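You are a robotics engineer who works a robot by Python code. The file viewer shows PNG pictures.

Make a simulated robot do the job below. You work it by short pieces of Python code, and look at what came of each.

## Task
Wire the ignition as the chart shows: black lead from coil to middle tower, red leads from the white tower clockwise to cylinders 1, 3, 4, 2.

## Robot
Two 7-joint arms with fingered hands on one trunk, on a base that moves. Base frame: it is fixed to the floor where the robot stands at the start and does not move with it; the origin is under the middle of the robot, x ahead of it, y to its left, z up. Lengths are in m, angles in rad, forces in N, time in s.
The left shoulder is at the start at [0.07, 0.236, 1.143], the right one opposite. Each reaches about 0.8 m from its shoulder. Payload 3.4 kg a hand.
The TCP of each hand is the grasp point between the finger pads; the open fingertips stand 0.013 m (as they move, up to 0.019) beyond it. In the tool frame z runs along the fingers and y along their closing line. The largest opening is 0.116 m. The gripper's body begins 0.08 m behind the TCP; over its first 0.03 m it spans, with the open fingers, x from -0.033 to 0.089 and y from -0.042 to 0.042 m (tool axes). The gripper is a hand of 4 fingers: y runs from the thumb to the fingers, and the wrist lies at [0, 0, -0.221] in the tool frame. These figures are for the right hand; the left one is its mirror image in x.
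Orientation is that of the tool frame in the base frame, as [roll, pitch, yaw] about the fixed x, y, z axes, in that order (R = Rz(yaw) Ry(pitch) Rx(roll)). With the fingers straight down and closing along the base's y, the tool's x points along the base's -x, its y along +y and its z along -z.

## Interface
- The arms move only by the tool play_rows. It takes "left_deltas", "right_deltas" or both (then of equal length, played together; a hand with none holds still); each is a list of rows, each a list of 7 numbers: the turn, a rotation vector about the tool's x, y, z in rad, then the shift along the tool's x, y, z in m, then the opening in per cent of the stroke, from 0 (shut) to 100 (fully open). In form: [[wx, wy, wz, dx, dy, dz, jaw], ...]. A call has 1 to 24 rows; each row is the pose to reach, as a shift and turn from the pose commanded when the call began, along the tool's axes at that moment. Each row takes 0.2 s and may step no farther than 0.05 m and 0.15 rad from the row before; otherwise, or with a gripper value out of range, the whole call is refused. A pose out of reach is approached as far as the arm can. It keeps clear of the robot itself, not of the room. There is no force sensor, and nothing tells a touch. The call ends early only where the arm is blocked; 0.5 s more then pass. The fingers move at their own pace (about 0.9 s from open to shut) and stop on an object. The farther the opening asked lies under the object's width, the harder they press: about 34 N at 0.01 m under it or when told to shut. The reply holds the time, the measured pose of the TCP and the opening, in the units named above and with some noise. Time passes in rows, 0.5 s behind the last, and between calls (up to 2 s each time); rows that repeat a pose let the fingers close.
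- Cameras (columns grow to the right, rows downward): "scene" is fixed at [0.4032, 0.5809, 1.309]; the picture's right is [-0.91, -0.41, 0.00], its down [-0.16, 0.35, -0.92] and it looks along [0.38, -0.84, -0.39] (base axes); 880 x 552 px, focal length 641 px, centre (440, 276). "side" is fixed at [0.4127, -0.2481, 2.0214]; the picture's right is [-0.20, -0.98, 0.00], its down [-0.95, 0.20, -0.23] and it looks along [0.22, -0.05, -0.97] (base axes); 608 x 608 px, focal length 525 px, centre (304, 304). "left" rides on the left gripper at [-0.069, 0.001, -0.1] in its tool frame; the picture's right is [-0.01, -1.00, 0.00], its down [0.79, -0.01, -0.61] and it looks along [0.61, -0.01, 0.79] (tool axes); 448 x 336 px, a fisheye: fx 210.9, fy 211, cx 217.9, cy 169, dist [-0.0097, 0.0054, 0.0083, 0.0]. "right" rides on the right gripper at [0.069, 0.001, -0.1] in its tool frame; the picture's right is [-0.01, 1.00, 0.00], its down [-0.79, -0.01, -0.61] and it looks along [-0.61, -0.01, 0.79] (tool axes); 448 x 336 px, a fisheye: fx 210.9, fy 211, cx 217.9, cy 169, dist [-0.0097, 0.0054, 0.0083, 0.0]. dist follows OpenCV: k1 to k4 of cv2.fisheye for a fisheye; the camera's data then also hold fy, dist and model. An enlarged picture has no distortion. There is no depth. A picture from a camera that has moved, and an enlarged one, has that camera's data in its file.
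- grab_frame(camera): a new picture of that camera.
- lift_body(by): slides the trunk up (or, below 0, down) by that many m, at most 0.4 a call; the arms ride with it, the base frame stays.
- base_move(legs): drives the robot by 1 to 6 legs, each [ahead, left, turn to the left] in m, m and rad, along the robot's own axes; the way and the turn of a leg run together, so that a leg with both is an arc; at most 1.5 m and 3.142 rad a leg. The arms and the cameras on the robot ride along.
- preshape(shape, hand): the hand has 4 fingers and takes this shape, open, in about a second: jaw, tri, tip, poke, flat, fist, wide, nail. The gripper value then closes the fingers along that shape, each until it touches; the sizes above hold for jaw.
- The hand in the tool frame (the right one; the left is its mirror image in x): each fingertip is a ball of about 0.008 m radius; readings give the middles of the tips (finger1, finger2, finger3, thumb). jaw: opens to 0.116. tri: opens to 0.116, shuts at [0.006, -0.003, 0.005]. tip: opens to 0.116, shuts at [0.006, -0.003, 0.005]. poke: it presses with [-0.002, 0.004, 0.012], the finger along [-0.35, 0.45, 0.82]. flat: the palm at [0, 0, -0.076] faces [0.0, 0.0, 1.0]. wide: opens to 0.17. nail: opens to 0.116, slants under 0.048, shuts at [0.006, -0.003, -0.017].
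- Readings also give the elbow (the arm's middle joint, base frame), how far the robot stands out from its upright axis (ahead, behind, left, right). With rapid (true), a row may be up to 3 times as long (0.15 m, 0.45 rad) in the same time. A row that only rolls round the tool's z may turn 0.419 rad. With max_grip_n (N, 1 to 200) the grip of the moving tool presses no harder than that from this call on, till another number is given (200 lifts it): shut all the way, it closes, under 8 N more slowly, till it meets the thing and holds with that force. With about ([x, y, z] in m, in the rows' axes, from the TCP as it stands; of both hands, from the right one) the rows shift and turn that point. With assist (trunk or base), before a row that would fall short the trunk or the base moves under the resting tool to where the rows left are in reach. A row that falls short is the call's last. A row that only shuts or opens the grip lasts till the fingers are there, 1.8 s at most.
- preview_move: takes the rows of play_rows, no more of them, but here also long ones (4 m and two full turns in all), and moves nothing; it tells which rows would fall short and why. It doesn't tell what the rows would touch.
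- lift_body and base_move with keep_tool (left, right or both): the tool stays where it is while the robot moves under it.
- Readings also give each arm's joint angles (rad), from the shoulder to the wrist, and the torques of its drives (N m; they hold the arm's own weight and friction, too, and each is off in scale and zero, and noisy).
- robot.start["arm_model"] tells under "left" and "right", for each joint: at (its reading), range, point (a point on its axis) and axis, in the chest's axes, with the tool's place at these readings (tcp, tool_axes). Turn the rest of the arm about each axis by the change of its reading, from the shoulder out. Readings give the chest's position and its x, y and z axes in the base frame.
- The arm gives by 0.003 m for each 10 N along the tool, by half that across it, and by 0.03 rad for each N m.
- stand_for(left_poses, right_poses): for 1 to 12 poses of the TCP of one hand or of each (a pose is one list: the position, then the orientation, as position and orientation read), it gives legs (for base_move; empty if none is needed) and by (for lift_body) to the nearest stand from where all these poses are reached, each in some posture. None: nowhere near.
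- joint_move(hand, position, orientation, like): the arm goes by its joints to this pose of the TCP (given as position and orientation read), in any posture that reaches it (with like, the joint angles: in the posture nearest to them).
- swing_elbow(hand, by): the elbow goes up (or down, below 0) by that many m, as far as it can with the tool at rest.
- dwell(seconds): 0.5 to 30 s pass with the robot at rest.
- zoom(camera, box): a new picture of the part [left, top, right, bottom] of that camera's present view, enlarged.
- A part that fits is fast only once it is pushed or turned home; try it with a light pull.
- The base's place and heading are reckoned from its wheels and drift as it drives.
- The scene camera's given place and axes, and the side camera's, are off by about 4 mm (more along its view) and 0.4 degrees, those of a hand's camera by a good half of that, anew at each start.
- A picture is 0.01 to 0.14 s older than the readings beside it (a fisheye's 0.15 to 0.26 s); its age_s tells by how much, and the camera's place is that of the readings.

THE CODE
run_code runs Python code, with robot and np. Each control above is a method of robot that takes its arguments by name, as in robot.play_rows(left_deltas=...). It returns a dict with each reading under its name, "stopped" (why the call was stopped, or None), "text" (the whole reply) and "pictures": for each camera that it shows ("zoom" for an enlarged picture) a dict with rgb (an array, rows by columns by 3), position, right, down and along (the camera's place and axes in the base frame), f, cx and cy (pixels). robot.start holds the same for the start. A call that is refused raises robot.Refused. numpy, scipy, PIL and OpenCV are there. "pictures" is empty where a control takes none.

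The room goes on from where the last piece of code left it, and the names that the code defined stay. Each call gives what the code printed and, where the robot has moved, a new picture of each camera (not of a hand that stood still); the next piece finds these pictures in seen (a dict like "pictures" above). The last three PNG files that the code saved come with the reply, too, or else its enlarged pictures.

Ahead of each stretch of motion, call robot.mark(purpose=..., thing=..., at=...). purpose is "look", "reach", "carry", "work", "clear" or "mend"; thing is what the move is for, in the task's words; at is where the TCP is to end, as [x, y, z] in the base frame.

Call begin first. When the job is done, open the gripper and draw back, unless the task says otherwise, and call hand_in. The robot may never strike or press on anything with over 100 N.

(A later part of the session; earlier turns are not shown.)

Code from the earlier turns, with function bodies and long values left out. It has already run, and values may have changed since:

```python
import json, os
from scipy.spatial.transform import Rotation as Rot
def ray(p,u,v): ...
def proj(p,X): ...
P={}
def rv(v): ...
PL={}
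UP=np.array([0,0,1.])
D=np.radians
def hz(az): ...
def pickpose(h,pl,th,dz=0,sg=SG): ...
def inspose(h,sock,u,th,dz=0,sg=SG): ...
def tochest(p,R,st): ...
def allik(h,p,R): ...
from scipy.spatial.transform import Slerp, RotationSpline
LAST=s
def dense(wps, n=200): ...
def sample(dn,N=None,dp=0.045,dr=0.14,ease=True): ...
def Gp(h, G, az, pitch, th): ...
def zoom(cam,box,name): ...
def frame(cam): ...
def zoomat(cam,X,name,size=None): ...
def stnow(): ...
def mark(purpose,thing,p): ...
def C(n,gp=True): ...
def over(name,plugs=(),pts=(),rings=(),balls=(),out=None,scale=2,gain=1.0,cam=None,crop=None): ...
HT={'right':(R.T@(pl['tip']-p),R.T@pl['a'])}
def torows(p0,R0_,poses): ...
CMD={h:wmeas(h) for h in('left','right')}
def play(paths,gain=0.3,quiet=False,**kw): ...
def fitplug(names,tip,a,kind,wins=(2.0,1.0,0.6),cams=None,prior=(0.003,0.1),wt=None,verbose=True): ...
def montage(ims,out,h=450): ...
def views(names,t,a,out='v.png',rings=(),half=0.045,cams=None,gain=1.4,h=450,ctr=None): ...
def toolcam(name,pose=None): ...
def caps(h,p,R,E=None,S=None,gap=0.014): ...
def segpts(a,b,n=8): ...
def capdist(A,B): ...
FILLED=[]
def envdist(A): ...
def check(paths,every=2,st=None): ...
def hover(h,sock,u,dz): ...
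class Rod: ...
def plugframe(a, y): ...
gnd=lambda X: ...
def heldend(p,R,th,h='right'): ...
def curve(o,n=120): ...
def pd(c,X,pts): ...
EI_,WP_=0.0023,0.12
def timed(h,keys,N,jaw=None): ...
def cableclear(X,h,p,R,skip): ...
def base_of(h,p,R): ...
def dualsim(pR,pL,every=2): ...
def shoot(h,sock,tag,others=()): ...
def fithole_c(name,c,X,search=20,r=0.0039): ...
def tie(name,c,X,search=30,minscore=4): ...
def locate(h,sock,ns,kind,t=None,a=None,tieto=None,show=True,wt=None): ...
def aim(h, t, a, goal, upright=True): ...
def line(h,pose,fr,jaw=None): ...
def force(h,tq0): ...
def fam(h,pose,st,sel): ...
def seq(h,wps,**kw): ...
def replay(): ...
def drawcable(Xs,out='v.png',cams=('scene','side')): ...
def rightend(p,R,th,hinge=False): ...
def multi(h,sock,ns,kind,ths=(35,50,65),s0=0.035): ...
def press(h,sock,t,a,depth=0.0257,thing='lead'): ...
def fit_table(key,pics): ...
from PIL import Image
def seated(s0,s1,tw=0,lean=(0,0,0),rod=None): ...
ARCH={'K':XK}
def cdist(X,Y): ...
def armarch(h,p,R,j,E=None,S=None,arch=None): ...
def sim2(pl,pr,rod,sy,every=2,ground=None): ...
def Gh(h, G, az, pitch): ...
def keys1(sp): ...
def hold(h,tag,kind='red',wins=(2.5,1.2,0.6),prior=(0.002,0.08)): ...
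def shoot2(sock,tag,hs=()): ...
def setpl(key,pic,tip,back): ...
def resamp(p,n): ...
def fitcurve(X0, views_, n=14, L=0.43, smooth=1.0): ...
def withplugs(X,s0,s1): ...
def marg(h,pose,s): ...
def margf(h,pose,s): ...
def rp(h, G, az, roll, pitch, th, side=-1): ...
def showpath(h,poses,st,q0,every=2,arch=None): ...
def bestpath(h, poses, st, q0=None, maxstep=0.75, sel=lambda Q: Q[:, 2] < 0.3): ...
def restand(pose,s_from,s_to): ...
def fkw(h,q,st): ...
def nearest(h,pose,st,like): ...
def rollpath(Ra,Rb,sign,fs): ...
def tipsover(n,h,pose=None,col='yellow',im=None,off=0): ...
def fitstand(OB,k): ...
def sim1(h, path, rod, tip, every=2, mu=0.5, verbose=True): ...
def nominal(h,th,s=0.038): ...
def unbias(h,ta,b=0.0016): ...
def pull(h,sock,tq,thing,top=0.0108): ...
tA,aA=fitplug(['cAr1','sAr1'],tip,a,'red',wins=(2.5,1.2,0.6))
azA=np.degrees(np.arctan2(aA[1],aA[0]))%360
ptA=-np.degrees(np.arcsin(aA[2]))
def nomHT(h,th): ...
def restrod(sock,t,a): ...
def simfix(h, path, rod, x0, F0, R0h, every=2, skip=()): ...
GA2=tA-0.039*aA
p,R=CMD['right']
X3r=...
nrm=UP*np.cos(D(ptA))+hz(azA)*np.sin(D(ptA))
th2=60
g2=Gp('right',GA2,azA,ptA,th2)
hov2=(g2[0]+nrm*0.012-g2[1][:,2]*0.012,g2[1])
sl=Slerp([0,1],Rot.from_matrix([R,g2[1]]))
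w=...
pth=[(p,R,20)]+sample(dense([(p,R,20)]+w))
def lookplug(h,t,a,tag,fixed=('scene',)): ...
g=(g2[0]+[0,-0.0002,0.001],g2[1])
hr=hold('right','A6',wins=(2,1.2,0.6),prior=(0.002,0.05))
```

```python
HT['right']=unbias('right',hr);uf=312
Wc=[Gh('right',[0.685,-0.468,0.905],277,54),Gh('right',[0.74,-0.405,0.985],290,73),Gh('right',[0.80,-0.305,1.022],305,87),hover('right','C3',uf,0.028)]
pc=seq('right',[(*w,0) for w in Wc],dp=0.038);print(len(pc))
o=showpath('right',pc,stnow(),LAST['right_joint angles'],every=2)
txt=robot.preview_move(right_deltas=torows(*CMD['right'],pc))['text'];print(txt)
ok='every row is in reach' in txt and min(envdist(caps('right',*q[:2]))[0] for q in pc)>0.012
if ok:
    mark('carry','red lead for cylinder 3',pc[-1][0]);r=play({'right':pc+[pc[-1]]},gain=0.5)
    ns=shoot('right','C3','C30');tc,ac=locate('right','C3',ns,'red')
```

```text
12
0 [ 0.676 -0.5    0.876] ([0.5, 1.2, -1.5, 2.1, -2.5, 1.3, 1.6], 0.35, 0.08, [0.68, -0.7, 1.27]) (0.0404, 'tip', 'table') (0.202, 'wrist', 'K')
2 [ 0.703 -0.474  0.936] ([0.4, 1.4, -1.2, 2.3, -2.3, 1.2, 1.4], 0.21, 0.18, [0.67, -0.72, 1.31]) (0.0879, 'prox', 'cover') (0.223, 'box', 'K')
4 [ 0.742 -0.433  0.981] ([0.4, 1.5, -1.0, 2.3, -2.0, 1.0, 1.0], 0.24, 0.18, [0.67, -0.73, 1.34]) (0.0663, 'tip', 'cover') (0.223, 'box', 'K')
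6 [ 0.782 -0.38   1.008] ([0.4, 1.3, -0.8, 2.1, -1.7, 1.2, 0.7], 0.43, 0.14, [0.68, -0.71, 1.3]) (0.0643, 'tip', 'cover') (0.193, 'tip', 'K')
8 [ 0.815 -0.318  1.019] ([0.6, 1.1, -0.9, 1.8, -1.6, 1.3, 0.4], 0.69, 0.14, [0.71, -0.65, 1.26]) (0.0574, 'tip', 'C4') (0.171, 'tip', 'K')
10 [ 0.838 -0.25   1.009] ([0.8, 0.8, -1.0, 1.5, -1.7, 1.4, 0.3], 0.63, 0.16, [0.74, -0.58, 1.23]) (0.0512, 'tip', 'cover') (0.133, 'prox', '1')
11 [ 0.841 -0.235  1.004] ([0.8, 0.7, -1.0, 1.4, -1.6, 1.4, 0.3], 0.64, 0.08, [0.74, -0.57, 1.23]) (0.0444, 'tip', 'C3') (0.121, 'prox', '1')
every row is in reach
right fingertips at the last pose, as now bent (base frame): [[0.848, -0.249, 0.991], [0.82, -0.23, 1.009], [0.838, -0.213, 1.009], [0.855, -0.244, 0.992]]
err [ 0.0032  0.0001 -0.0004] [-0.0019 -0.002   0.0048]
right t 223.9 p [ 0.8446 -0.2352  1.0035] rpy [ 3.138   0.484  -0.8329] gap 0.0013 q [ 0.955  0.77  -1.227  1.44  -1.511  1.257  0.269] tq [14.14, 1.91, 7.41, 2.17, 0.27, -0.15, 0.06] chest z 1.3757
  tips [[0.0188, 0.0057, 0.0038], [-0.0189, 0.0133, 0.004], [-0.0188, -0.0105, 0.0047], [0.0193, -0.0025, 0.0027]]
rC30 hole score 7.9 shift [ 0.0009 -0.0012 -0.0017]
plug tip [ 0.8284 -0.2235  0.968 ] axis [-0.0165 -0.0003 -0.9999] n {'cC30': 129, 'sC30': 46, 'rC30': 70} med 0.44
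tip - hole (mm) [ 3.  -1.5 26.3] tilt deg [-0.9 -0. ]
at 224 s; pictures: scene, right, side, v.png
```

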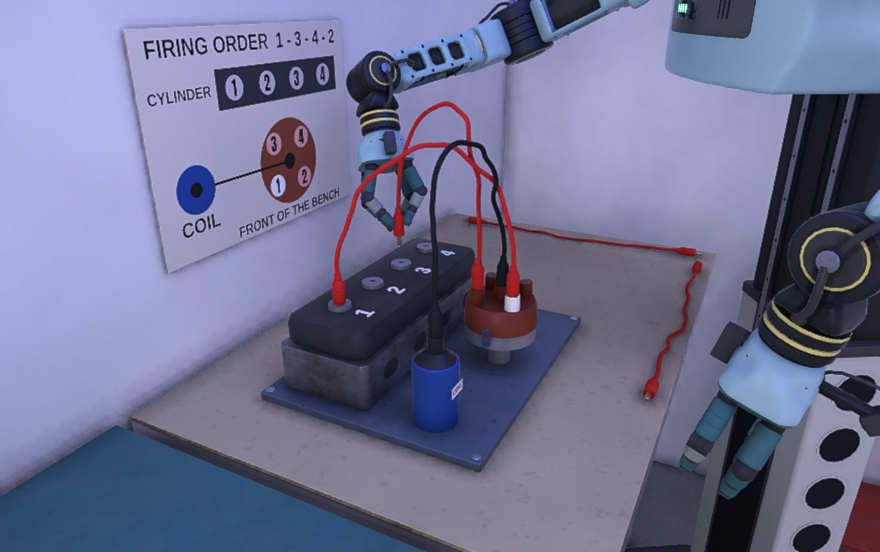

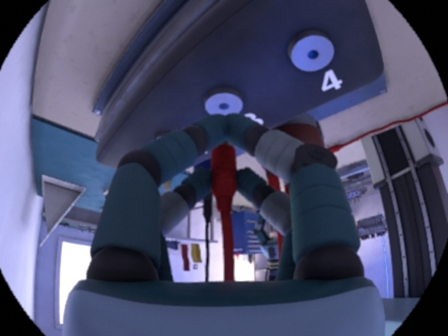

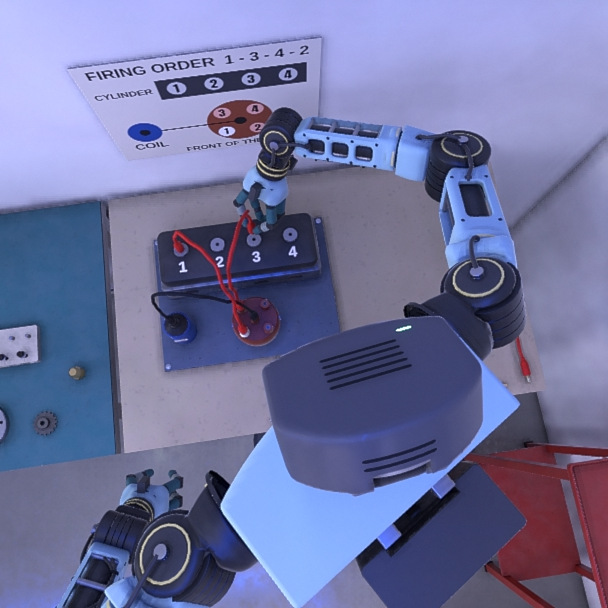

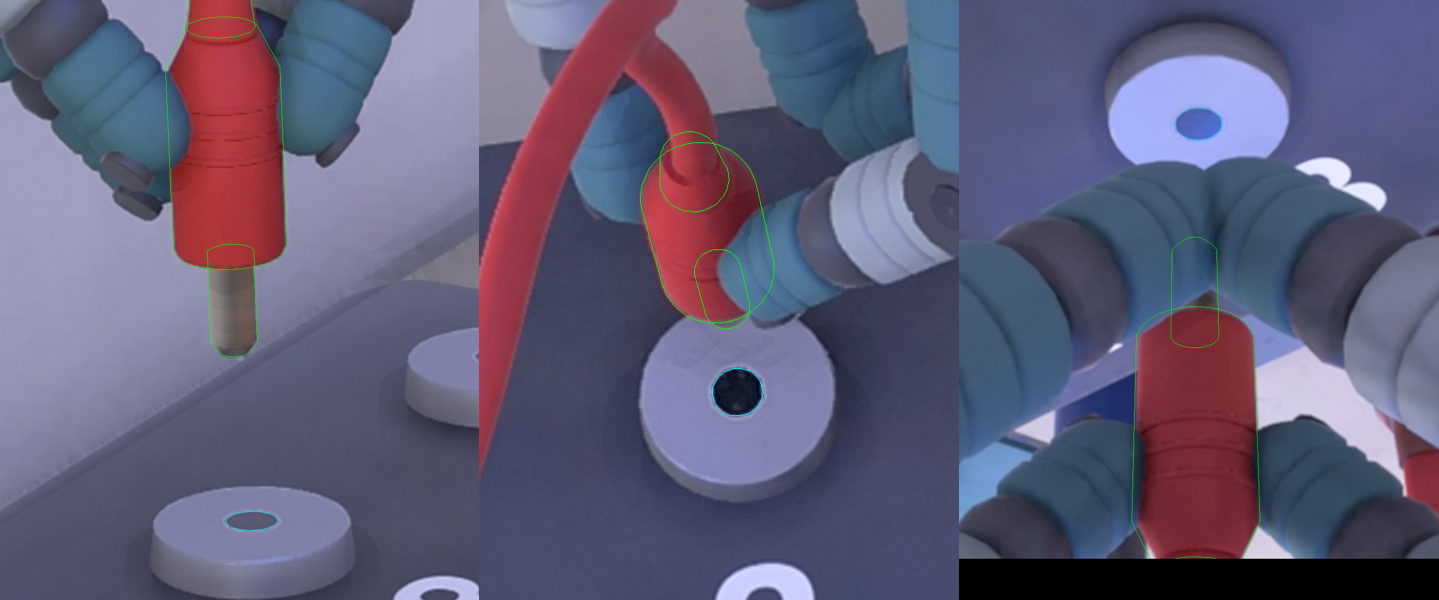

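```python
g=aim('right',tc,ac,P['C3']+UP*0.003)
r=play({'right':line('right',g,[.3,.7,1,1])},gain=0,quiet=True)
ns=shoot2('C3','C31');tc,ac=locate('right','C3',ns,'red')
```

```text
err [ 0.0003  0.0004 -0.    ] [0.0017 0.0048 0.0002]
plug tip [ 0.8252 -0.2212  0.9449] axis [-0.0021  0.0009 -1.    ] n {'cC31': 129, 'sC31': 43} med 0.4
tip - hole (mm) [-0.3  0.8  3.2] tilt deg [-0.1  0.1]
at 225 s; pictures: scene, right, side, v.png
```

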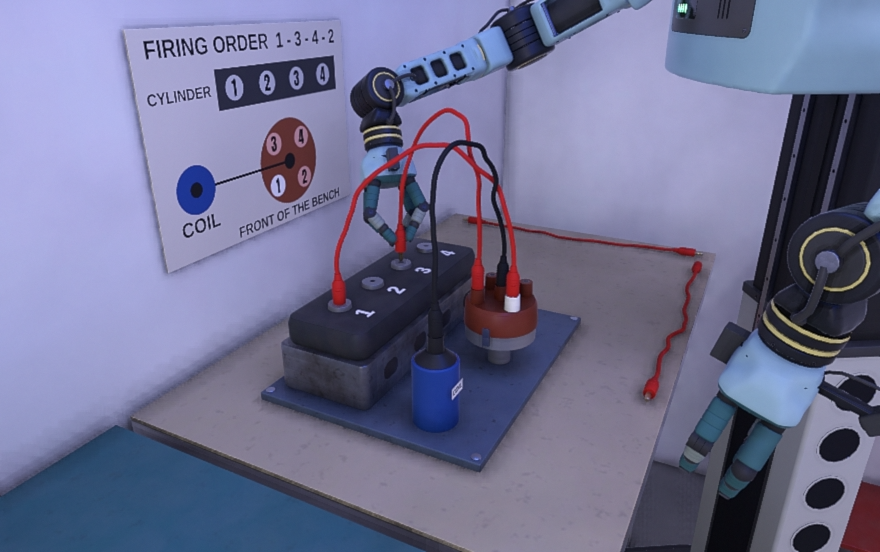

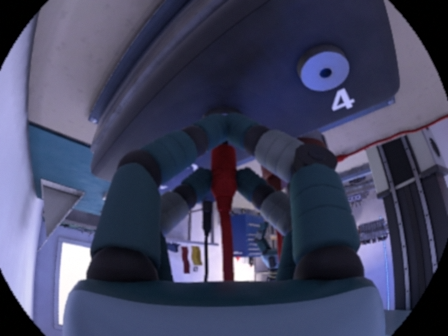

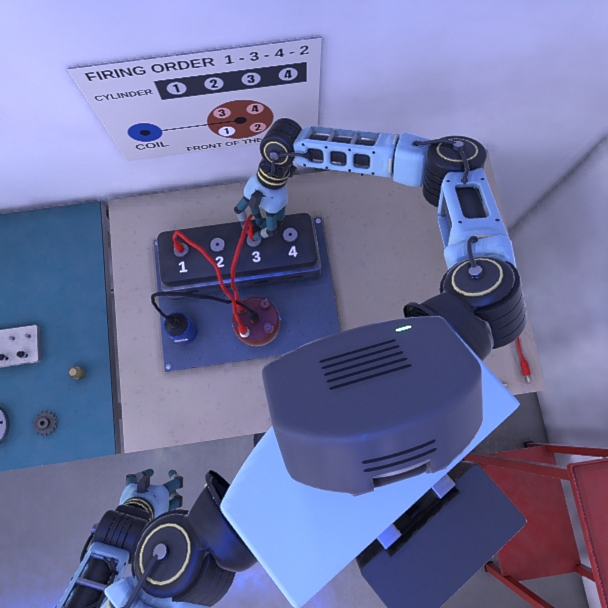

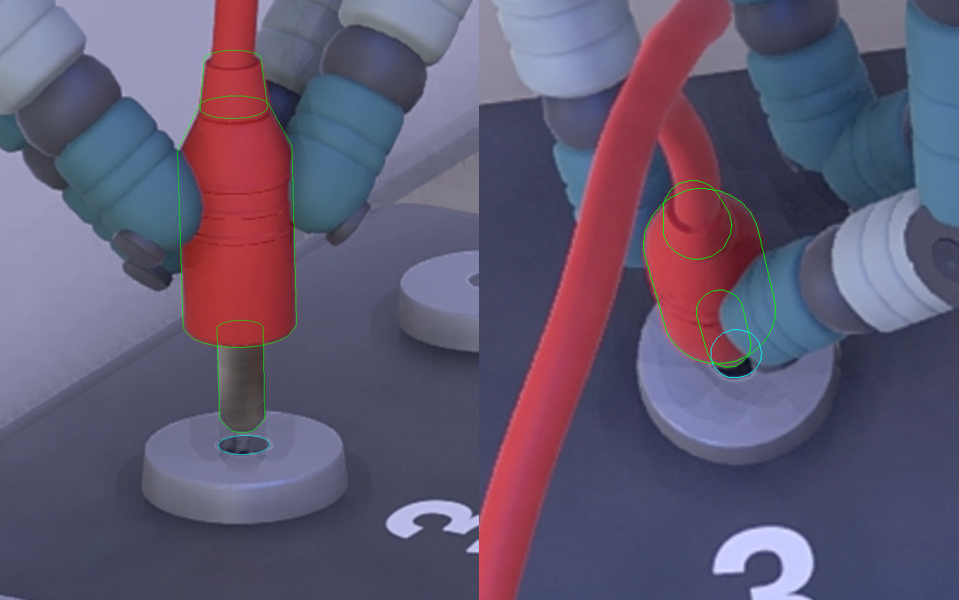

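```python
tqR=press('right','C3',tc,ac,thing='red lead into cylinder 3')
ns=shoot2('C3','C32');t_,a_=locate('right','C3',ns,'red',t=P['C3']-UP*0.016,a=-UP);Image.open('v.png').save('v1.png')
if t_[2]-P['C3'][2]<-0.0158:
    FILLED.append('C3');pull('right','C3',tqR,'red lead for cylinder 3',0.011)
```

```text
err [-0.0007  0.0007  0.0096] [ 0.0085  0.0062 -0.0016]
right t 227.5 p [ 0.839  -0.2338  0.9613] rpy [-3.13    0.485  -0.8299] gap 0.0018 q [ 0.894  0.717 -1.25   1.346 -1.539  1.175  0.201] tq [3.22, 2.45, -2.29, -0.89, -1.37, 0.21, -0.02] chest z 1.3747
  tips [[0.0188, 0.0057, 0.0038], [-0.0189, 0.0133, 0.004], [-0.0188, -0.0105, 0.0047], [0.0191, -0.0034, 0.0029]]
force on hand [ 2.6751 -0.5658 24.4291]
plug tip [ 0.8259 -0.2224  0.9258] axis [ 0.0234 -0.0079 -0.9997] n {'cC32': 91, 'sC32': 26} med 0.32
tip - hole (mm) [  0.4  -0.4 -15.9] tilt deg [ 1.3 -0.5]
err [-0.0002 -0.0002 -0.0019] [ 0.0002  0.0034 -0.0018]
force [ 0.8661  2.2889 -5.9878]
plug tip [ 0.8259 -0.2223  0.9256] axis [ 0.01   -0.0023 -0.9999] n {'cC3p': 91, 'sC3p': 27} med 0.28
tip - hole (mm) [  0.4  -0.3 -16. ] tilt deg [ 0.6 -0.1]
at 228 s; pictures: scene, right, side, v1.png, v.png
```

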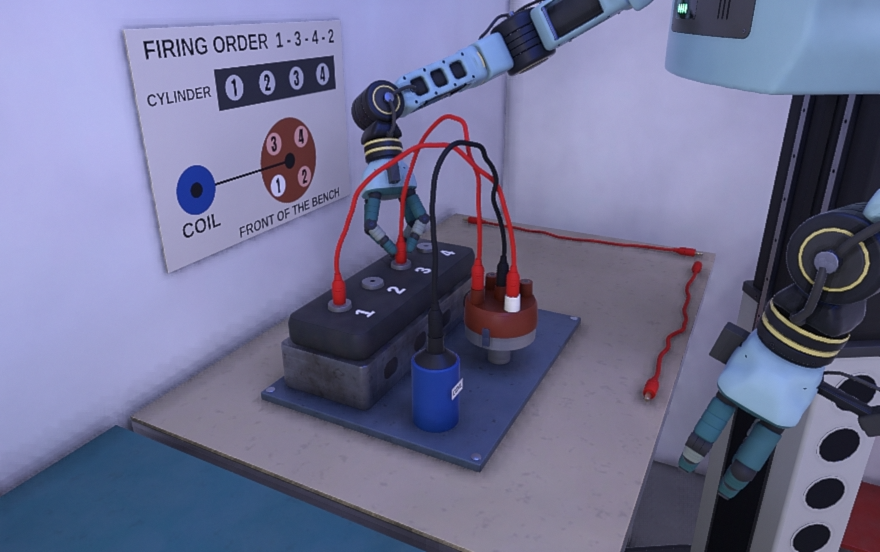

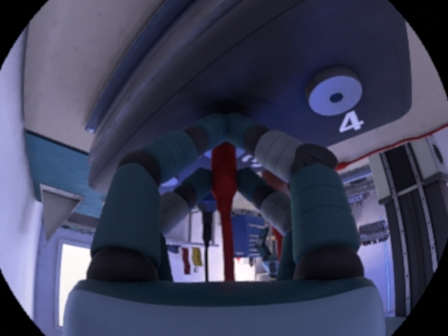

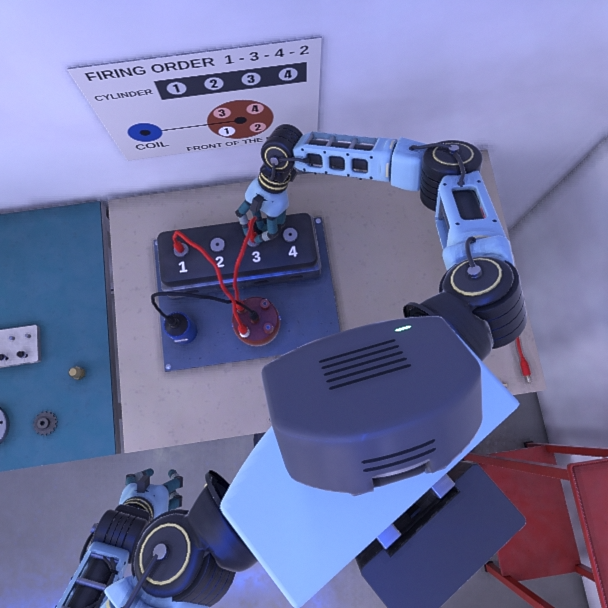

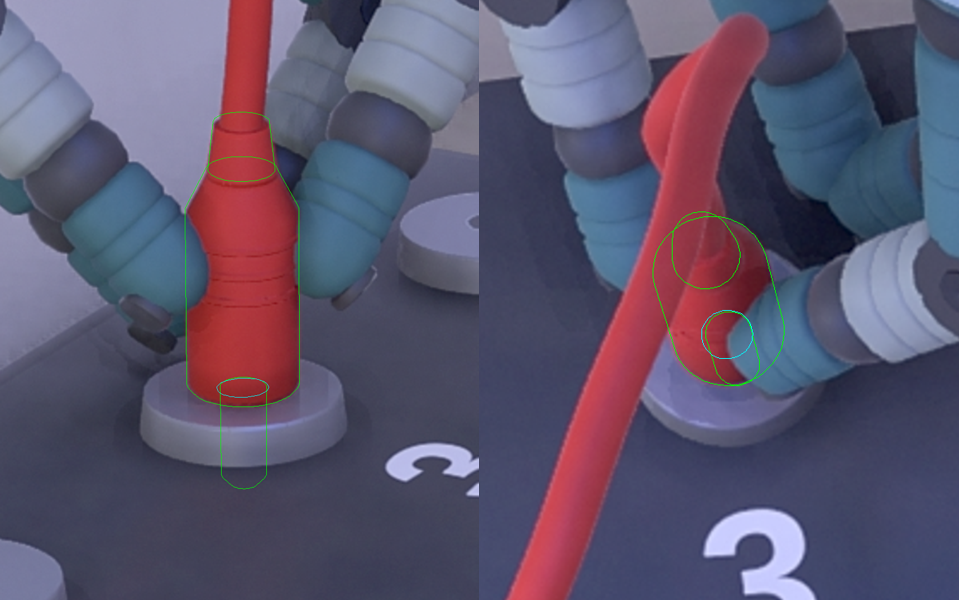

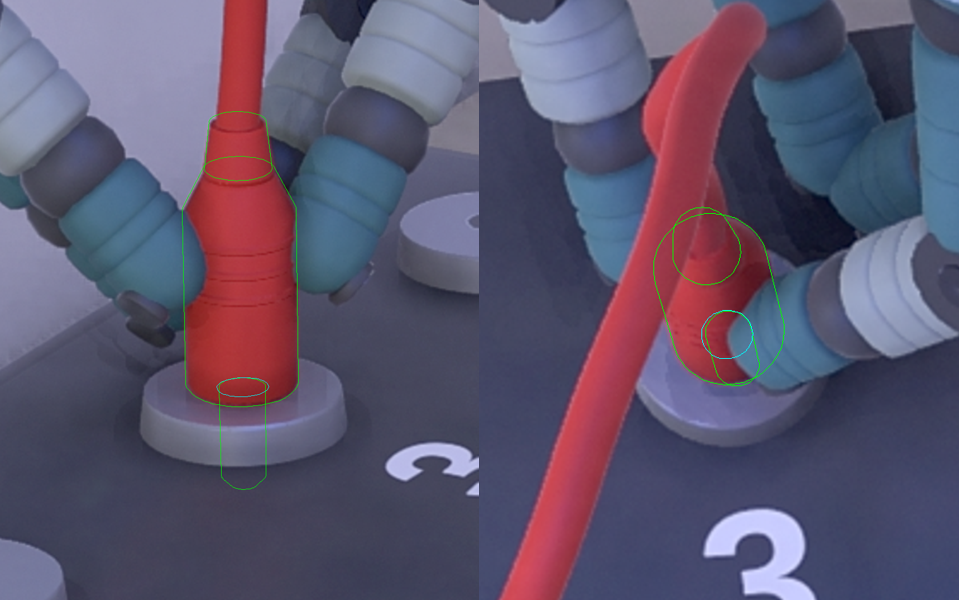

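```python
ims=[]
for s in('C1','C3','T3','W'):
    n='c_seat'+s;zoomat('scene',P[s]+UP*0.012,n);os.remove(n+'.png');uv=proj(C(n),P[s]);k=C(n)['f']/np.linalg.norm(P[s]-C(n)['position'])
    im=over(n,[(P[s]-UP*0.016,-UP)],out='none',scale=4,gain=1.6,crop=(uv[0]-0.018*k,uv[1]-0.046*k,uv[0]+0.018*k,uv[1]+0.012*k));ims.append(im)
montage(ims,'v.png',720)
```

```text
at 228 s; pictures: v.png
```

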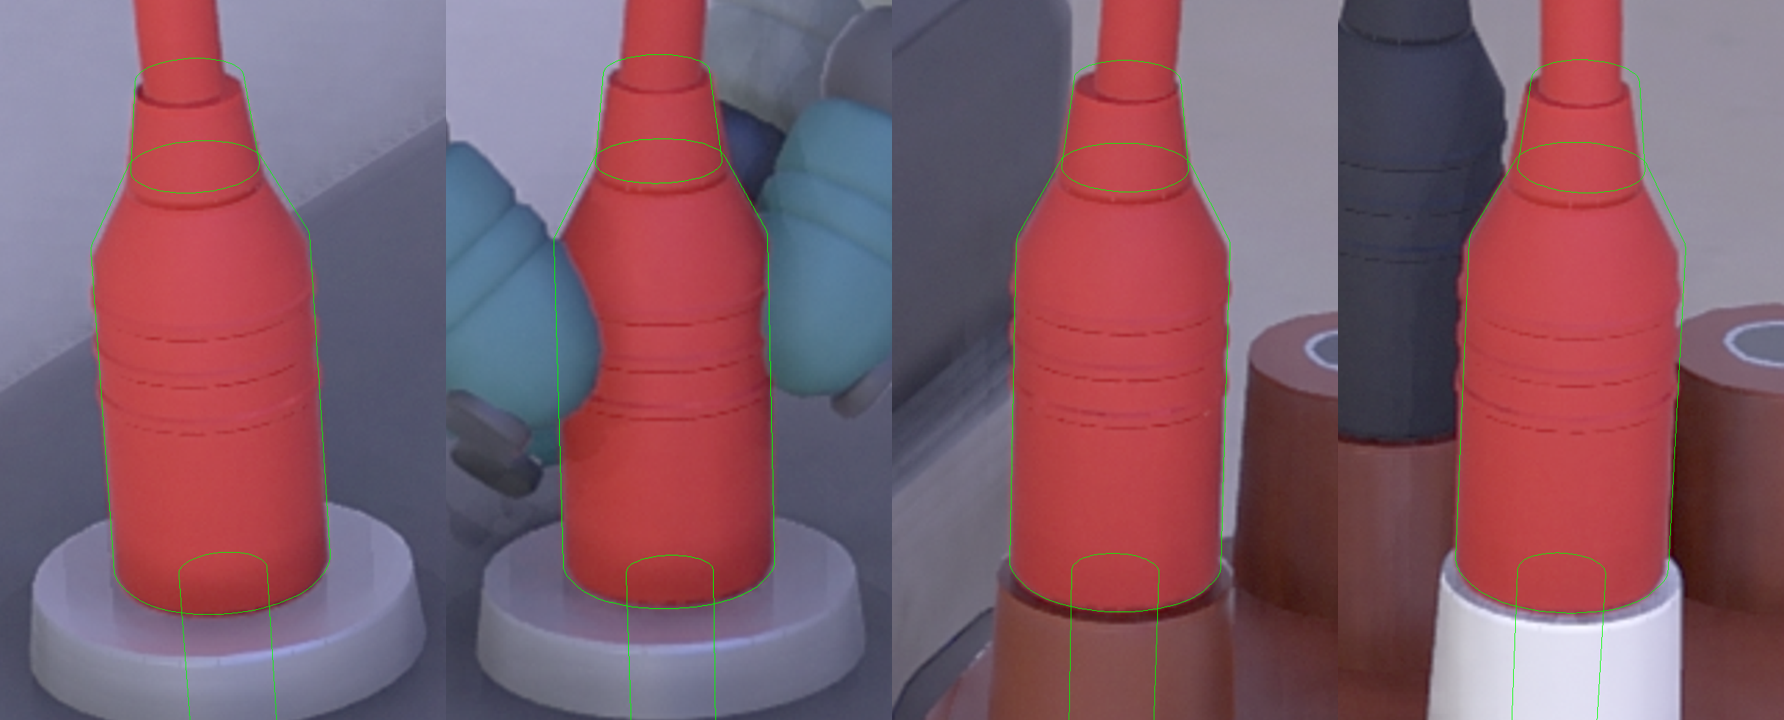

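```python
st=stnow()
zoom('scene',[380,100,520,275],'cX3');zoom('side',[205,205,305,305],'sX3')
pos=lambda Q:(Q[:,2]<0)&(Q[:,5]>0)
for G,az in(([0.57,-0.52,0.846],250),([0.60,-0.53,0.846],256),([0.55,-0.50,0.846],245)):
    for ro in(0,20):
        print(G,az,ro,[fam('right',rp('right',G,az,ro,43,60,side=1),(st[0],st[1],st[2],z),pos) for z in(1.373,1.43)])
for z in(1.373,1.43):
    s=(st[0],st[1],st[2],z);print(z,'pDf',fam('right',pickpose('right',PL['Df'],50),s,lambda Q:(Q[:,2]<0)&(Q[:,5]<0)),'T4',fam('right',inspose('right','T4',330,50,-0.01),s,pos),'C4',[fam('right',inspose('right','C4',u,61,-0.01),s,pos) for u in(310,335)],'C2',[fam('right',inspose('right','C2',u,61,-0.01),s,pos) for u in(335,345)])
```

```text
[0.57, -0.52, 0.846] 250 0 [(0.25, [0.8, 1.1, -2.2, 2.2, -2.6, 1.1, 2.4]), (0.26, [0.7, 1.0, -2.2, 2.0, -2.6, 1.0, 2.4])]
[0.57, -0.52, 0.846] 250 20 [(0.38, [0.7, 1.2, -2.0, 2.1, -2.3, 1.0, 1.8]), (0.52, [0.7, 1.1, -2.0, 1.9, -2.3, 0.9, 1.8])]
[0.6, -0.53, 0.846] 256 0 [(0.29, [0.9, 1.2, -2.2, 2.2, -2.6, 1.1, 2.2]), (0.29, [0.8, 1.0, -2.2, 1.9, -2.6, 1.0, 2.2])]
[0.6, -0.53, 0.846] 256 20 [(0.42, [0.7, 1.3, -1.9, 2.1, -2.3, 1.1, 1.6]), (0.57, [0.6, 1.1, -1.9, 1.9, -2.3, 1.0, 1.6])]
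[0.55, -0.5, 0.846] 245 0 [(0.27, [0.8, 1.1, -2.2, 2.2, -2.6, 1.2, 2.5]), (0.27, [0.7, 0.9, -2.2, 2.0, -2.6, 1.0, 2.6])]
[0.55, -0.5, 0.846] 245 20 [(0.36, [0.9, 1.1, -2.2, 2.2, -2.3, 1.0, 2.0]), (0.52, [0.7, 1.0, -2.0, 1.9, -2.3, 0.9, 1.9])]
1.373 pDf (1.03, [0.1, 1.3, -1.4, 1.1, -1.2, -0.6, -1.4]) T4 (0.89, [1.0, 0.8, -1.6, 1.6, -1.3, 1.0, 0.0]) C4 [(0.98, [0.9, 1.0, -1.5, 1.5, -1.3, 1.0, 0.1]), (0.81, [1.2, 0.8, -1.7, 1.3, -1.2, 1.2, -0.3])] C2 [(0.47, [1.3, 0.1, -2.0, 0.5, -0.8, 1.3, -0.5]), None]
1.43 pDf (0.55, [0.3, 0.9, -2.0, 0.6, -1.1, -0.7, -1.1]) T4 (1.0, [0.9, 0.7, -1.6, 1.4, -1.3, 1.0, -0.1]) C4 [(1.05, [0.9, 0.9, -1.5, 1.3, -1.3, 1.0, -0.0]), (0.85, [1.1, 0.7, -1.7, 1.1, -1.2, 1.1, -0.5])] C2 [None, None]
at 228 s; pictures: cX3.png, sX3.png
```

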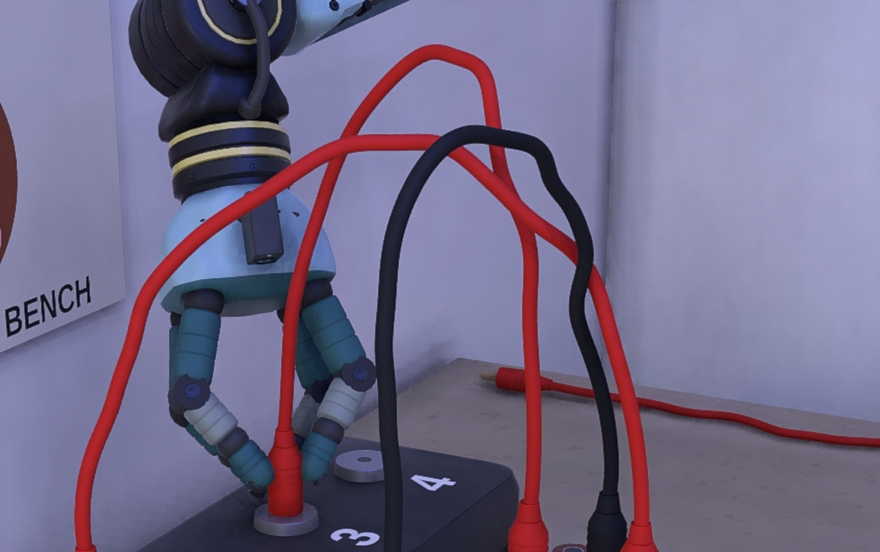

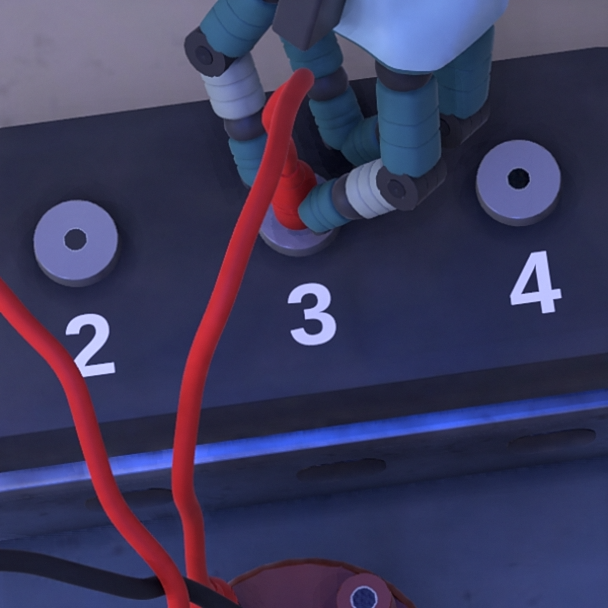

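```python
o3,_=seated('T3','C3')
A3=fitcurve(resamp(o3['X'][:-1],60),[('cX3',[(530,500),(532,400),(530,260),(524,215),(500,170),(490,95),(475,63),(432,50),(395,75),(350,130),(320,205),(295,290),(288,360),(286,428)]),('sX3',[(197,575),(192,520),(183,480),(195,370),(235,260),(275,150),(290,95),(305,77),(272,110),(282,150)])])
ARCH['3']=A3;print(A3[::10].round(3).tolist())
o_,d_=ray(C(frame('scene')),507,100);k=(1.043+0.062*o_[1]-o_[0])/(d_[0]-0.062*d_[1]);print('wall corner',o_+k*d_)
th=50;HTs=HT['right'];HT['right']=nomHT('right',th);GD=PL['Df']['tip']-0.038*PL['Df']['a'];print(GD)
def keys4(g0): return [g0,rp('right',[0.905,-0.77,0.872],-1,6,-9,th),rp('right',[0.885,-0.715,0.935],7,50,-10,th),rp('right',[0.85,-0.62,0.985],20,88,18,th),rp('right',[0.78,-0.47,1.01],41,90,55,th),rp('right',[0.725,-0.32,1.02],56,90,83,th),hover('right','T4',331,0.028)]
path=sample(dense([(*w,0) for w in keys4(pickpose('right',PL['Df'],th))]));print(len(path))
rodD=Rod(EI_,WP_);x0,F0=base_of('right',*pickpose('right',PL['Df'],th));e=PL['Dn']['tip'];rodD.init([x0,(x0+e)/2+[0,0.01,0],e],F0)
oo=sim1('right',path+[(*hover('right','T4',331,-0.016),0)],rodD,e,every=2)
o=showpath('right',path+[(*hover('right','T4',331,-0.016),0)],stnow(),[0.1,1.3,-1.4,1.1,-1.2,-0.6,-1.4],every=3)
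HT['right']=HTs
```

```text
rms 0.58 len 0.431 apex [ 0.737 -0.213  1.167]
[[0.681, -0.169, 0.99], [0.682, -0.171, 1.026], [0.684, -0.174, 1.062], [0.688, -0.177, 1.098], [0.703, -0.185, 1.13], [0.718, -0.199, 1.159], [0.746, -0.218, 1.166], [0.776, -0.228, 1.148], [0.798, -0.234, 1.12], [0.811, -0.232, 1.087], [0.818, -0.223, 1.052], [0.822, -0.222, 1.016]]
wall corner [ 0.9717 -1.1501  1.0555]
[ 0.9121 -0.7805  0.8265]
26
0 pivot 0.012 tip [ 0.409 -0.768  0.826] az 188 pitch -1 apex [ 0.89 -0.78  0.85] {'K': 0.575, '1': 0.601, '3': 0.56} (0.031, 'tip')
2 pivot 0.018 tip [ 0.409 -0.768  0.826] az 190 pitch -1 apex [ 0.88 -0.76  0.89] {'K': 0.569, '1': 0.595, '3': 0.541} (0.031, 'tip')
4 pivot 0.018 tip [ 0.407 -0.768  0.826] az 183 pitch -1 apex [ 0.87 -0.74  0.91] {'K': 0.574, '1': 0.604, '3': 0.521} (0.031, 'tip')
6 pivot 0.016 tip [ 0.407 -0.768  0.827] az 185 pitch -2 apex [ 0.87 -0.72  0.93] {'K': 0.557, '1': 0.588, '3': 0.5} (0.031, 'tip')
8 pivot 0.015 tip [ 0.407 -0.768  0.826] az 189 pitch -1 apex [ 0.86 -0.7   0.95] {'K': 0.532, '1': 0.564, '3': 0.474} (0.03, 'tip')
10 pivot 0.012 tip [ 0.409 -0.768  0.825] az 192 pitch -0 apex [ 0.84 -0.67  0.97] {'K': 0.504, '1': 0.536, '3': 0.444} (0.029, 'tip')
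12 pivot 0.005 tip [ 0.415 -0.766  0.825] az 197 pitch 0 apex [ 0.82 -0.65  0.99] {'K': 0.473, '1': 0.505, '3': 0.41} (0.029, 'tip')
14 pivot 0.003 tip [ 0.424 -0.763  0.825] az 202 pitch 4 apex [ 0.79 -0.61  1.01] {'K': 0.43, '1': 0.46, '3': 0.368} (0.028, 'tip')
16 pivot 0.003 tip [ 0.437 -0.756  0.825] az 211 pitch 11 apex [ 0.76 -0.56  1.03] {'K': 0.369, '1': 0.397, '3': 0.31} (0.028, 'tip')
18 pivot 0.001 tip [ 0.462 -0.736  0.825] az 220 pitch 19 apex [ 0.74 -0.51  1.05] {'K': 0.3, '1': 0.327, '3': 0.247} (0.027, 'tip')
20 pivot 0.001 tip [ 0.499 -0.695  0.825] az 231 pitch 27 apex [ 0.71 -0.44  1.07] {'K': 0.224, '1': 0.248, '3': 0.181} (0.027, 'tip')
22 pivot -0.003 tip [ 0.535 -0.638  0.825] az 240 pitch 34 apex [ 0.7  -0.36  1.08] {'K': 0.141, '1': 0.164, '3': 0.125} (0.024, 'prox')
24 pivot -0.010 tip [ 0.56  -0.579  0.825] az 250 pitch 35 apex [ 0.67 -0.28  1.08] {'K': 0.053, '1': 0.078, '3': 0.058} (0.02, 'prox')
26 pivot 0.006 tip [ 0.566 -0.561  0.825] az 271 pitch 27 apex [ 0.64 -0.27  1.05] {'K': 0.029, '1': 0.063, '3': 0.044} (0.028, 'tip')
0 [ 0.916 -0.777  0.866] ([-0.0, 1.3, -1.3, 1.1, -1.2, -0.7, -1.4], 1.11, 0.14, [0.64, -0.73, 1.28]) (0.0205, 'tip', 'table') (0.368, 'upper', '3')
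3 [ 0.903 -0.757  0.919] ([-0.2, 1.4, -1.3, 1.2, -1.6, -0.9, -0.8], 0.96, 0.22, [0.64, -0.74, 1.31]) (0.0689, 'tip', 'wall') (0.368, 'upper', '3')
6 [ 0.895 -0.734  0.943] ([-0.0, 1.3, -1.5, 0.9, -1.8, -1.3, -0.3], 0.73, 0.16, [0.64, -0.73, 1.28]) (0.0766, 'tip', 'wall') (0.368, 'upper', '3')
9 [ 0.884 -0.698  0.964] ([0.0, 1.4, -1.5, 1.0, -2.1, -1.3, 0.1], 0.67, 0.14, [0.64, -0.73, 1.3]) (0.0885, 'tip', 'wall') (0.368, 'upper', '3')
12 [ 0.868 -0.647  0.98 ] ([0.1, 1.4, -1.5, 1.1, -2.2, -1.4, 0.5], 0.61, 0.13, [0.65, -0.73, 1.31]) (0.0955, 'cam', 'wall') (0.368, 'upper', '3')
15 [ 0.838 -0.574  0.993] ([-0.8, 0.8, 0.6, 1.5, -0.9, 1.2, -1.5], 0.36, 0.16, [0.51, -0.74, 1.23]) (0.1026, 'cam', 'wall') (0.324, 'tip', '3')
18 [ 0.794 -0.478  1.003] ([-0.9, 1.0, 0.4, 1.8, -1.1, 1.1, -0.9], 0.3, 0.2, [0.55, -0.75, 1.27]) (0.1212, 'cam', 'wall') (0.223, 'prox', '3')
21 [ 0.754 -0.366  1.011] ([-0.1, 1.1, -0.2, 1.9, -1.5, 1.3, -0.2], 0.6, 0.35, [0.64, -0.71, 1.23]) (0.0545, 'tip', 'cover') (0.1, 'prox', '3')
24 [ 0.703 -0.246  1.007] ([0.4, 0.7, -0.7, 1.8, -1.7, 1.5, 0.1], 0.49, 0.13, [0.69, -0.6, 1.18]) (0.0436, 'tip', 'plugM') (0.014, 'palm', '3')
26 [ 0.694 -0.228  0.961] ([0.4, 0.6, -0.8, 1.6, -1.7, 1.5, 0.1], 0.54, 0.12, [0.68, -0.57, 1.17]) (0.0111, 'tip', 'T4') (0.001, 'wrist', '3')
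at 228 s; pictures: none, as the robot has not moved
```

```python
HT['right']=nomHT('right',50);st=stnow()
def rep(name,h,path,zs,sel=lambda Q:Q[:,2]<0.6,every=6):
    for z in zs:
        v,o=bestpath(h,path,(st[0],st[1],st[2],z),sel=sel)
        if v is None: print(name,z,'no IK',o);continue
        print(name,z,'cost %.0f'%v,'min margin %.2f'%min(x[1] for x in o),'max step %.2f'%max(np.abs(a[0]-b[0]).max() for a,b in zip(o,o[1:])),[x[0].round(1).tolist() for x in o[::every]+[o[-1]]])
pD=sample(dense([(*w,0) for w in keys4(pickpose('right',PL['Df'],50))]))
rep('Df',"right",pD,(1.2,1.28,1.373))
GC=PL['Cl']['tip']-0.038*PL['Cl']['a']
kC=[pickpose('right',PL['Cl'],50),rp('right',[0.447,-0.225,0.872],87,5,-9,50),rp('right',[0.475,-0.25,0.94],86,50,-10,50),rp('right',[0.55,-0.285,1.0],80,88,16,50),rp('right',[0.64,-0.29,1.015],70,90,55,50),rp('right',[0.685,-0.26,1.02],63,90,83,50),hover('right','T4',331,0.028)]
pC=sample(dense([(*w,0) for w in kC]));rep('Cl','right',pC,(1.373,))
GN=PL['Dn']['tip']-0.038*PL['Dn']['a']
kN=[pickpose('right',PL['Dn'],45),rp('right',[0.452,-0.755,0.872],177,5,-9,45,1),rp('right',[0.47,-0.70,0.935],170,50,-10,45,1),rp('right',[0.50,-0.60,0.985],158,88,18,45,1),rp('right',[0.545,-0.45,1.01],143,90,55,45,1),rp('right',[0.59,-0.31,1.02],133,90,83,45,1),inspose('right','T2',220,45,0.044)]
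pN=sample(dense([(*w,0) for w in kN]));rep('Dn','right',pN,(1.373,1.43))
HT['right']=HTs
```

```text
Df 1.2 cost 93 min margin 0.17 max step 0.49 [[1.5, 2.2, -2.2, 1.8, -0.7, -0.1, -2.5], [1.7, 2.3, -2.2, 1.6, -0.1, 0.8, -2.7], [1.2, 2.1, -2.0, 1.6, 0.3, 1.1, -2.2], [1.5, 2.1, -1.7, 2.1, -0.7, 1.1, -0.7], [1.8, 1.0, -1.9, 2.0, -0.8, 1.2, 0.2], [1.7, 0.9, -1.8, 2.0, -0.9, 1.2, 0.3]]
Df 1.28 cost 141 min margin 0.01 max step 0.65 [[2.2, 2.5, -2.5, 1.6, -1.8, 0.2, -1.8], [2.1, 2.4, -2.4, 1.4, -0.3, 0.8, -2.7], [2.2, 2.4, -2.4, 1.4, -0.5, 1.2, -1.8], [1.7, 2.0, -2.1, 2.0, -0.8, 1.0, -0.9], [1.7, 1.0, -2.0, 2.0, -0.9, 1.0, 0.1], [1.6, 0.9, -2.0, 1.9, -0.9, 1.0, 0.1]]
Df 1.373 cost 10055 min margin 0.35 max step 2.55 [[-0.1, 1.3, -1.3, 1.2, -1.2, -0.7, -1.4], [-0.0, 1.3, -1.5, 0.9, -1.9, -1.3, -0.3], [0.1, 1.4, -1.5, 1.1, -2.3, -1.4, 0.5], [-0.7, 0.7, 0.5, 1.8, -1.4, 1.3, -0.8], [0.5, 0.8, -0.8, 1.8, -1.6, 1.5, 0.1], [0.5, 0.7, -0.9, 1.8, -1.6, 1.5, 0.2]]
Cl 1.373 cost 59 min margin 0.33 max step 0.26 [[-0.8, 0.3, -0.7, 1.8, -2.5, 0.2, -2.6], [-0.6, 0.6, -0.6, 2.0, -1.4, 0.7, -2.6], [-0.6, 0.7, -0.3, 2.0, -1.3, 1.0, -1.7], [-0.1, 1.0, -0.5, 2.1, -1.5, 1.0, -0.5], [0.6, 0.7, -1.0, 1.8, -1.6, 1.4, 0.2]]
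Dn 1.373 no IK [19, 20, 21, 22]
Dn 1.43 cost 105 min margin 0.06 max step 0.55 [[-0.1, 1.2, -1.6, 1.2, -0.9, 0.7, 1.4], [-0.2, 1.2, -1.6, 0.9, -0.2, 1.4, 0.4], [-0.0, 1.3, -1.9, 1.2, 0.3, 1.4, -0.5], [-0.1, 1.5, -1.7, 2.2, 1.4, 0.7, -1.9], [0.7, 0.5, -2.0, 2.2, 2.8, 1.6, -2.9], [0.7, 0.5, -2.0, 2.2, 2.8, 1.6, -2.9]]
at 228 s; pictures: none, as the robot has not moved
```

```python
HT['right']=nomHT('right',50);th=50
def keys4(g0,uf=326): return [g0,rp('right',[0.903,-0.70,0.855],8,0,-6,th),rp('right',[0.86,-0.59,0.875],22,8,-8,th),rp('right',[0.805,-0.52,0.935],33,48,-6,th),rp('right',[0.765,-0.45,0.99],42,86,22,th),rp('right',[0.735,-0.37,1.015],50,90,57,th),rp('right',[0.703,-0.285,1.018],55,90,84,th),hover('right','T4',uf,0.028)]
pD=sample(dense([(*w,0) for w in keys4(pickpose('right',PL['Df'],50))]));print(len(pD))
rep('Df',"right",pD,(1.30,1.373),every=3)
rodD=Rod(EI_,WP_);x0,F0=base_of('right',*pickpose('right',PL['Df'],th));e=PL['Dn']['tip'];rodD.init([x0,(x0+e)/2+[0,0.01,0],e],F0)
oo=sim1('right',pD,rodD,e,every=2)
for uf in(315,320,326): print(uf,[armarch('right',*hover('right','T4',uf,dz),0) for dz in(0.028,-0.016)],envdist(caps('right',*hover('right','T4',uf,-0.016),gap=0.0195)))
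HT['right']=HTs
```

```text
27
Df 1.3 cost 129 min margin 0.04 max step 0.30 [[-0.8, 0.6, 0.6, 1.5, -2.0, 0.3, -1.9], [-0.9, 0.4, 0.6, 1.8, -1.7, 0.3, -2.3], [-0.9, 0.4, 0.6, 1.9, -1.3, 0.6, -2.5], [-1.0, 0.6, 0.6, 1.8, -0.8, 0.8, -2.5], [-1.1, 0.7, 0.6, 1.9, -0.7, 0.9, -2.2], [-0.9, 0.6, 0.6, 1.9, -1.0, 1.1, -1.6], [-0.7, 0.6, 0.6, 2.1, -1.3, 1.3, -0.9], [-0.4, 0.8, 0.3, 2.2, -1.5, 1.5, -0.3], [0.3, 0.9, -0.4, 2.1, -1.5, 1.5, 0.2], [0.6, 0.8, -0.8, 2.0, -1.5, 1.5, 0.4]]
Df 1.373 cost 72 min margin 0.19 max step 0.25 [[-0.5, 0.5, 0.6, 1.2, -1.5, 0.3, -2.6], [-0.6, 0.3, 0.6, 1.5, -1.5, 0.4, -2.8], [-0.7, 0.3, 0.6, 1.6, -1.3, 0.7, -2.7], [-0.7, 0.4, 0.6, 1.6, -1.2, 1.1, -2.5], [-0.7, 0.4, 0.6, 1.6, -1.2, 1.2, -2.1], [-0.6, 0.3, 0.6, 1.7, -1.3, 1.4, -1.6], [-0.6, 0.4, 0.5, 1.9, -1.5, 1.4, -1.1], [-0.4, 0.7, 0.2, 2.0, -1.7, 1.4, -0.5], [0.2, 0.8, -0.5, 1.9, -1.7, 1.5, 0.1], [0.4, 0.7, -0.7, 1.8, -1.7, 1.5, 0.2]]
0 pivot 0.010 tip [ 0.409 -0.768  0.826] az 188 pitch -1 apex [ 0.89 -0.76  0.83] {'K': 0.573, '1': 0.599, '3': 0.55} (0.031, 'tip')
2 pivot 0.013 tip [ 0.409 -0.768  0.826] az 202 pitch -1 apex [ 0.88 -0.68  0.86] {'K': 0.524, '1': 0.552, '3': 0.472} (0.031, 'tip')
4 pivot 0.016 tip [ 0.409 -0.768  0.826] az 221 pitch -1 apex [ 0.85 -0.6   0.87] {'K': 0.461, '1': 0.491, '3': 0.393} (0.031, 'tip')
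6 pivot 0.021 tip [ 0.409 -0.768  0.826] az 229 pitch -1 apex [ 0.82 -0.57  0.89] {'K': 0.417, '1': 0.451, '3': 0.353} (0.031, 'tip')
8 pivot 0.019 tip [ 0.396 -0.776  0.826] az 209 pitch -1 apex [ 0.8  -0.55  0.91] {'K': 0.386, '1': 0.42, '3': 0.328} (0.031, 'tip')
10 pivot 0.017 tip [ 0.398 -0.775  0.826] az 212 pitch -1 apex [ 0.79 -0.53  0.94] {'K': 0.357, '1': 0.391, '3': 0.305} (0.03, 'tip')
12 pivot 0.016 tip [ 0.406 -0.769  0.825] az 217 pitch -0 apex [ 0.76 -0.51  0.96] {'K': 0.329, '1': 0.362, '3': 0.283} (0.03, 'tip')
14 pivot 0.011 tip [ 0.416 -0.761  0.825] az 219 pitch 0 apex [ 0.75 -0.49  0.98] {'K': 0.303, '1': 0.336, '3': 0.263} (0.029, 'tip')
16 pivot 0.003 tip [ 0.431 -0.748  0.825] az 222 pitch 2 apex [ 0.73 -0.48  1.01] {'K': 0.276, '1': 0.308, '3': 0.241} (0.028, 'tip')
18 pivot 0.002 tip [ 0.451 -0.728  0.825] az 227 pitch 10 apex [ 0.71 -0.45  1.03] {'K': 0.242, '1': 0.272, '3': 0.211} (0.028, 'tip')
20 pivot -0.000 tip [ 0.476 -0.698  0.825] az 232 pitch 20 apex [ 0.7  -0.42  1.05] {'K': 0.203, '1': 0.229, '3': 0.176} (0.027, 'tip')
22 pivot -0.002 tip [ 0.502 -0.659  0.825] az 237 pitch 28 apex [ 0.69 -0.38  1.07] {'K': 0.157, '1': 0.182, '3': 0.145} (0.026, 'prox')
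24 pivot -0.007 tip [ 0.531 -0.607  0.825] az 243 pitch 34 apex [ 0.67 -0.33  1.08] {'K': 0.096, '1': 0.12, '3': 0.101} (0.022, 'prox')
26 pivot -0.013 tip [ 0.551 -0.556  0.825] az 249 pitch 36 apex [ 0.66 -0.27  1.08] {'K': 0.033, '1': 0.059, '3': 0.04} (0.019, 'prox')
315 [(0.027, 'tip', 'K'), (0.03, 'tip', 'K')] (0.0153, 'tip', 'T4')
320 [(0.023, 'palm', '3'), (0.023, 'wrist', '3')] (0.0148, 'tip', 'cap')
326 [(0.015, 'neck', '3'), (0.01, 'wrist', '3')] (0.0139, 'tip', 'cap')
at 228 s; pictures: none, as the robot has not moved
```

```python
HT['right']=nomHT('right',50);th=50
def keys4(g0,uf=321): return [g0,rp('right',[0.905,-0.735,0.865],3,4,-8,th),rp('right',[0.875,-0.645,0.93],16,48,-8,th),rp('right',[0.83,-0.545,0.985],29,87,20,th),rp('right',[0.77,-0.43,1.012],43,90,56,th),rp('right',[0.712,-0.305,1.02],51,90,84,th),hover('right','T4',uf,0.028)]
gD=pickpose('right',PL['Df'],50)
pD=sample(dense([(*w,0) for w in keys4(gD)]));print(len(pD))
rep('Df',"right",pD,(1.373,),sel=lambda Q:(Q[:,2]<1.6)&(Q[:,0]<2),every=3)
Q,m,E=allik('right',*tochest(*gD,st));k=(Q[:,5]>0)&(Q[:,6]<0)
for i in np.where(k)[0][::max(1,k.sum()//10)]: print(Q[i].round(2),m[i].round(2),E[i].round(2))
HT['right']=HTs
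```

```text
25
Df 1.373 cost 58 min margin 0.21 max step 0.25 [[-0.4, 0.3, 0.8, 1.2, -1.7, 0.5, -2.7], [-0.4, 0.2, 0.9, 1.3, -1.6, 0.9, -2.6], [-0.4, 0.3, 0.9, 1.2, -1.3, 1.2, -2.5], [-0.4, 0.4, 0.8, 1.2, -1.3, 1.3, -2.2], [-0.5, 0.5, 0.7, 1.3, -1.1, 1.4, -1.8], [-0.6, 0.5, 0.6, 1.6, -1.4, 1.4, -1.2], [-0.5, 0.6, 0.4, 1.9, -1.5, 1.4, -0.7], [-0.1, 0.8, -0.2, 2.0, -1.7, 1.5, -0.0], [0.4, 0.7, -0.7, 1.9, -1.7, 1.4, 0.3], [0.4, 0.7, -0.7, 1.9, -1.7, 1.4, 0.3]]
[-0.46  0.53  0.53  1.05 -1.45  0.28 -2.62] 0.38 [-0.01 -0.39 -0.22]
[-0.4   0.46  0.65  1.05 -1.62  0.36 -2.61] 0.39 [-0.   -0.37 -0.23]
[-0.33  0.39  0.77  1.05 -1.75  0.44 -2.64] 0.37 [ 0.01 -0.36 -0.24]
[-0.26  0.32  0.9   1.05 -1.86  0.52 -2.68] 0.32 [ 0.02 -0.34 -0.25]
[-0.18  0.27  1.02  1.05 -1.97  0.6  -2.73] 0.27 [ 0.04 -0.33 -0.26]
[-0.1   0.23  1.15  1.05 -2.08  0.68 -2.79] 0.21 [ 0.05 -0.32 -0.26]
[-0.01  0.2   1.28  1.05 -2.18  0.75 -2.86] 0.14 [ 0.07 -0.31 -0.26]
[ 0.08  0.18  1.41  1.05 -2.28  0.81 -2.93] 0.07 [ 0.09 -0.31 -0.26]
[-0.55  0.7   0.28  1.05 -0.79  0.12 -2.98] 0.02 [-0.01 -0.42 -0.19]
[-0.51  0.61  0.41  1.05 -1.22  0.2  -2.7 ] 0.3 [-0.01 -0.4  -0.2 ]
at 228 s; pictures: none, as the robot has not moved
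```

```python
p,R=CMD['right'];hovD=(gD[0]+UP*0.03,gD[1])
wd=(p+hz(312)*0.055+UP*0.04,R);wd2=(np.array([0.86,-0.40,1.02]),rv([0,0,D(-12)])@R)
for w_ in(wd,wd2):
    qa=nearest('right',w_,st,LAST['right_joint angles']);qb=nearest('right',hovD,st,[-0.5,0.5,0.6,1.2,-1.5,0.3,-2.6]);print(qa.round(2),qb.round(2))
    for f in np.linspace(0,1,9):
        m_=fkw('right',qa+(qb-qa)*f,st);print(m_[0].round(3),m_[1][:,2].round(2),envdist(caps('right',*m_,gap=0.022)),armarch('right',*m_,24))
```

```text
[ 0.97  0.84 -1.23  1.37 -1.45  1.27  0.13] [-0.56  0.54  0.57  1.22 -1.72  0.29 -2.29]
[ 0.877 -0.276  1.004] [-0.3   0.34 -0.89] (0.0161, 'wrist', 'wall') (0.047, 'tip', '3')
[ 0.889 -0.248  0.996] [-0.23  0.52 -0.82] (0.0184, 'wrist', 'wall') (0.034, 'tip', '3')
[ 0.91  -0.241  0.986] [-0.12  0.66 -0.74] (0.0136, 'cam', 'wall') (0.048, 'tip', '3')
[ 0.938 -0.261  0.97 ] [ 0.04  0.74 -0.67] (-0.0049, 'cam', 'wall') (0.087, 'tip', '3')
[ 0.967 -0.31   0.946] [ 0.23  0.75 -0.62] (-0.0182, 'cam', 'wall') (0.134, 'tip', '3')
[ 0.988 -0.391  0.916] [ 0.42  0.67 -0.61] (-0.0189, 'cam', 'wall') (0.188, 'prox', '3')
[ 0.992 -0.501  0.887] [ 0.6   0.5  -0.63] (-0.0079, 'tip', 'wall') (0.271, 'prox', '3')
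[ 0.971 -0.634  0.87 ] [ 0.72  0.26 -0.65] (0.0061, 'tip', 'wall') (0.379, 'prox', '3')
[ 0.922 -0.781  0.876] [ 0.77 -0.04 -0.64] (0.032, 'tip', 'table') (0.482, 'wrist', '3')
[ 0.75  1.31 -1.11  1.71 -1.33  1.13  0.18] [-0.56  0.54  0.57  1.22 -1.72  0.29 -2.29]
[ 0.86  -0.4    1.021] [-0.22  0.4  -0.89] (0.0415, 'wrist', 'wall') (0.146, 'tip', '3')
[ 0.893 -0.363  1.02 ] [-0.11  0.52 -0.85] (0.0341, 'wrist', 'wall') (0.124, 'tip', '3')
[ 0.926 -0.342  1.018] [ 0.02  0.63 -0.78] (0.0058, 'cam', 'wall') (0.126, 'tip', '3')
[ 0.961 -0.344  1.012] [ 0.16  0.69 -0.7 ] (-0.0188, 'cam', 'wall') (0.15, 'tip', '3')
[ 0.992 -0.374  0.997] [ 0.33  0.7  -0.64] (-0.0348, 'cam', 'wall') (0.188, 'prox', '3')
[ 1.015 -0.435  0.971] [ 0.5   0.63 -0.6 ] (-0.0367, 'cam', 'wall') (0.234, 'prox', '3')
[ 1.017 -0.527  0.936] [ 0.65  0.47 -0.6 ] (-0.0358, 'tip', 'wall') (0.297, 'prox', '3')
[ 0.989 -0.646  0.9  ] [ 0.75  0.25 -0.62] (-0.0128, 'tip', 'wall') (0.389, 'prox', '3')
[ 0.922 -0.781  0.876] [ 0.77 -0.04 -0.64] (0.032, 'tip', 'table') (0.482, 'wrist', '3')
at 228 s; pictures: none, as the robot has not moved
```

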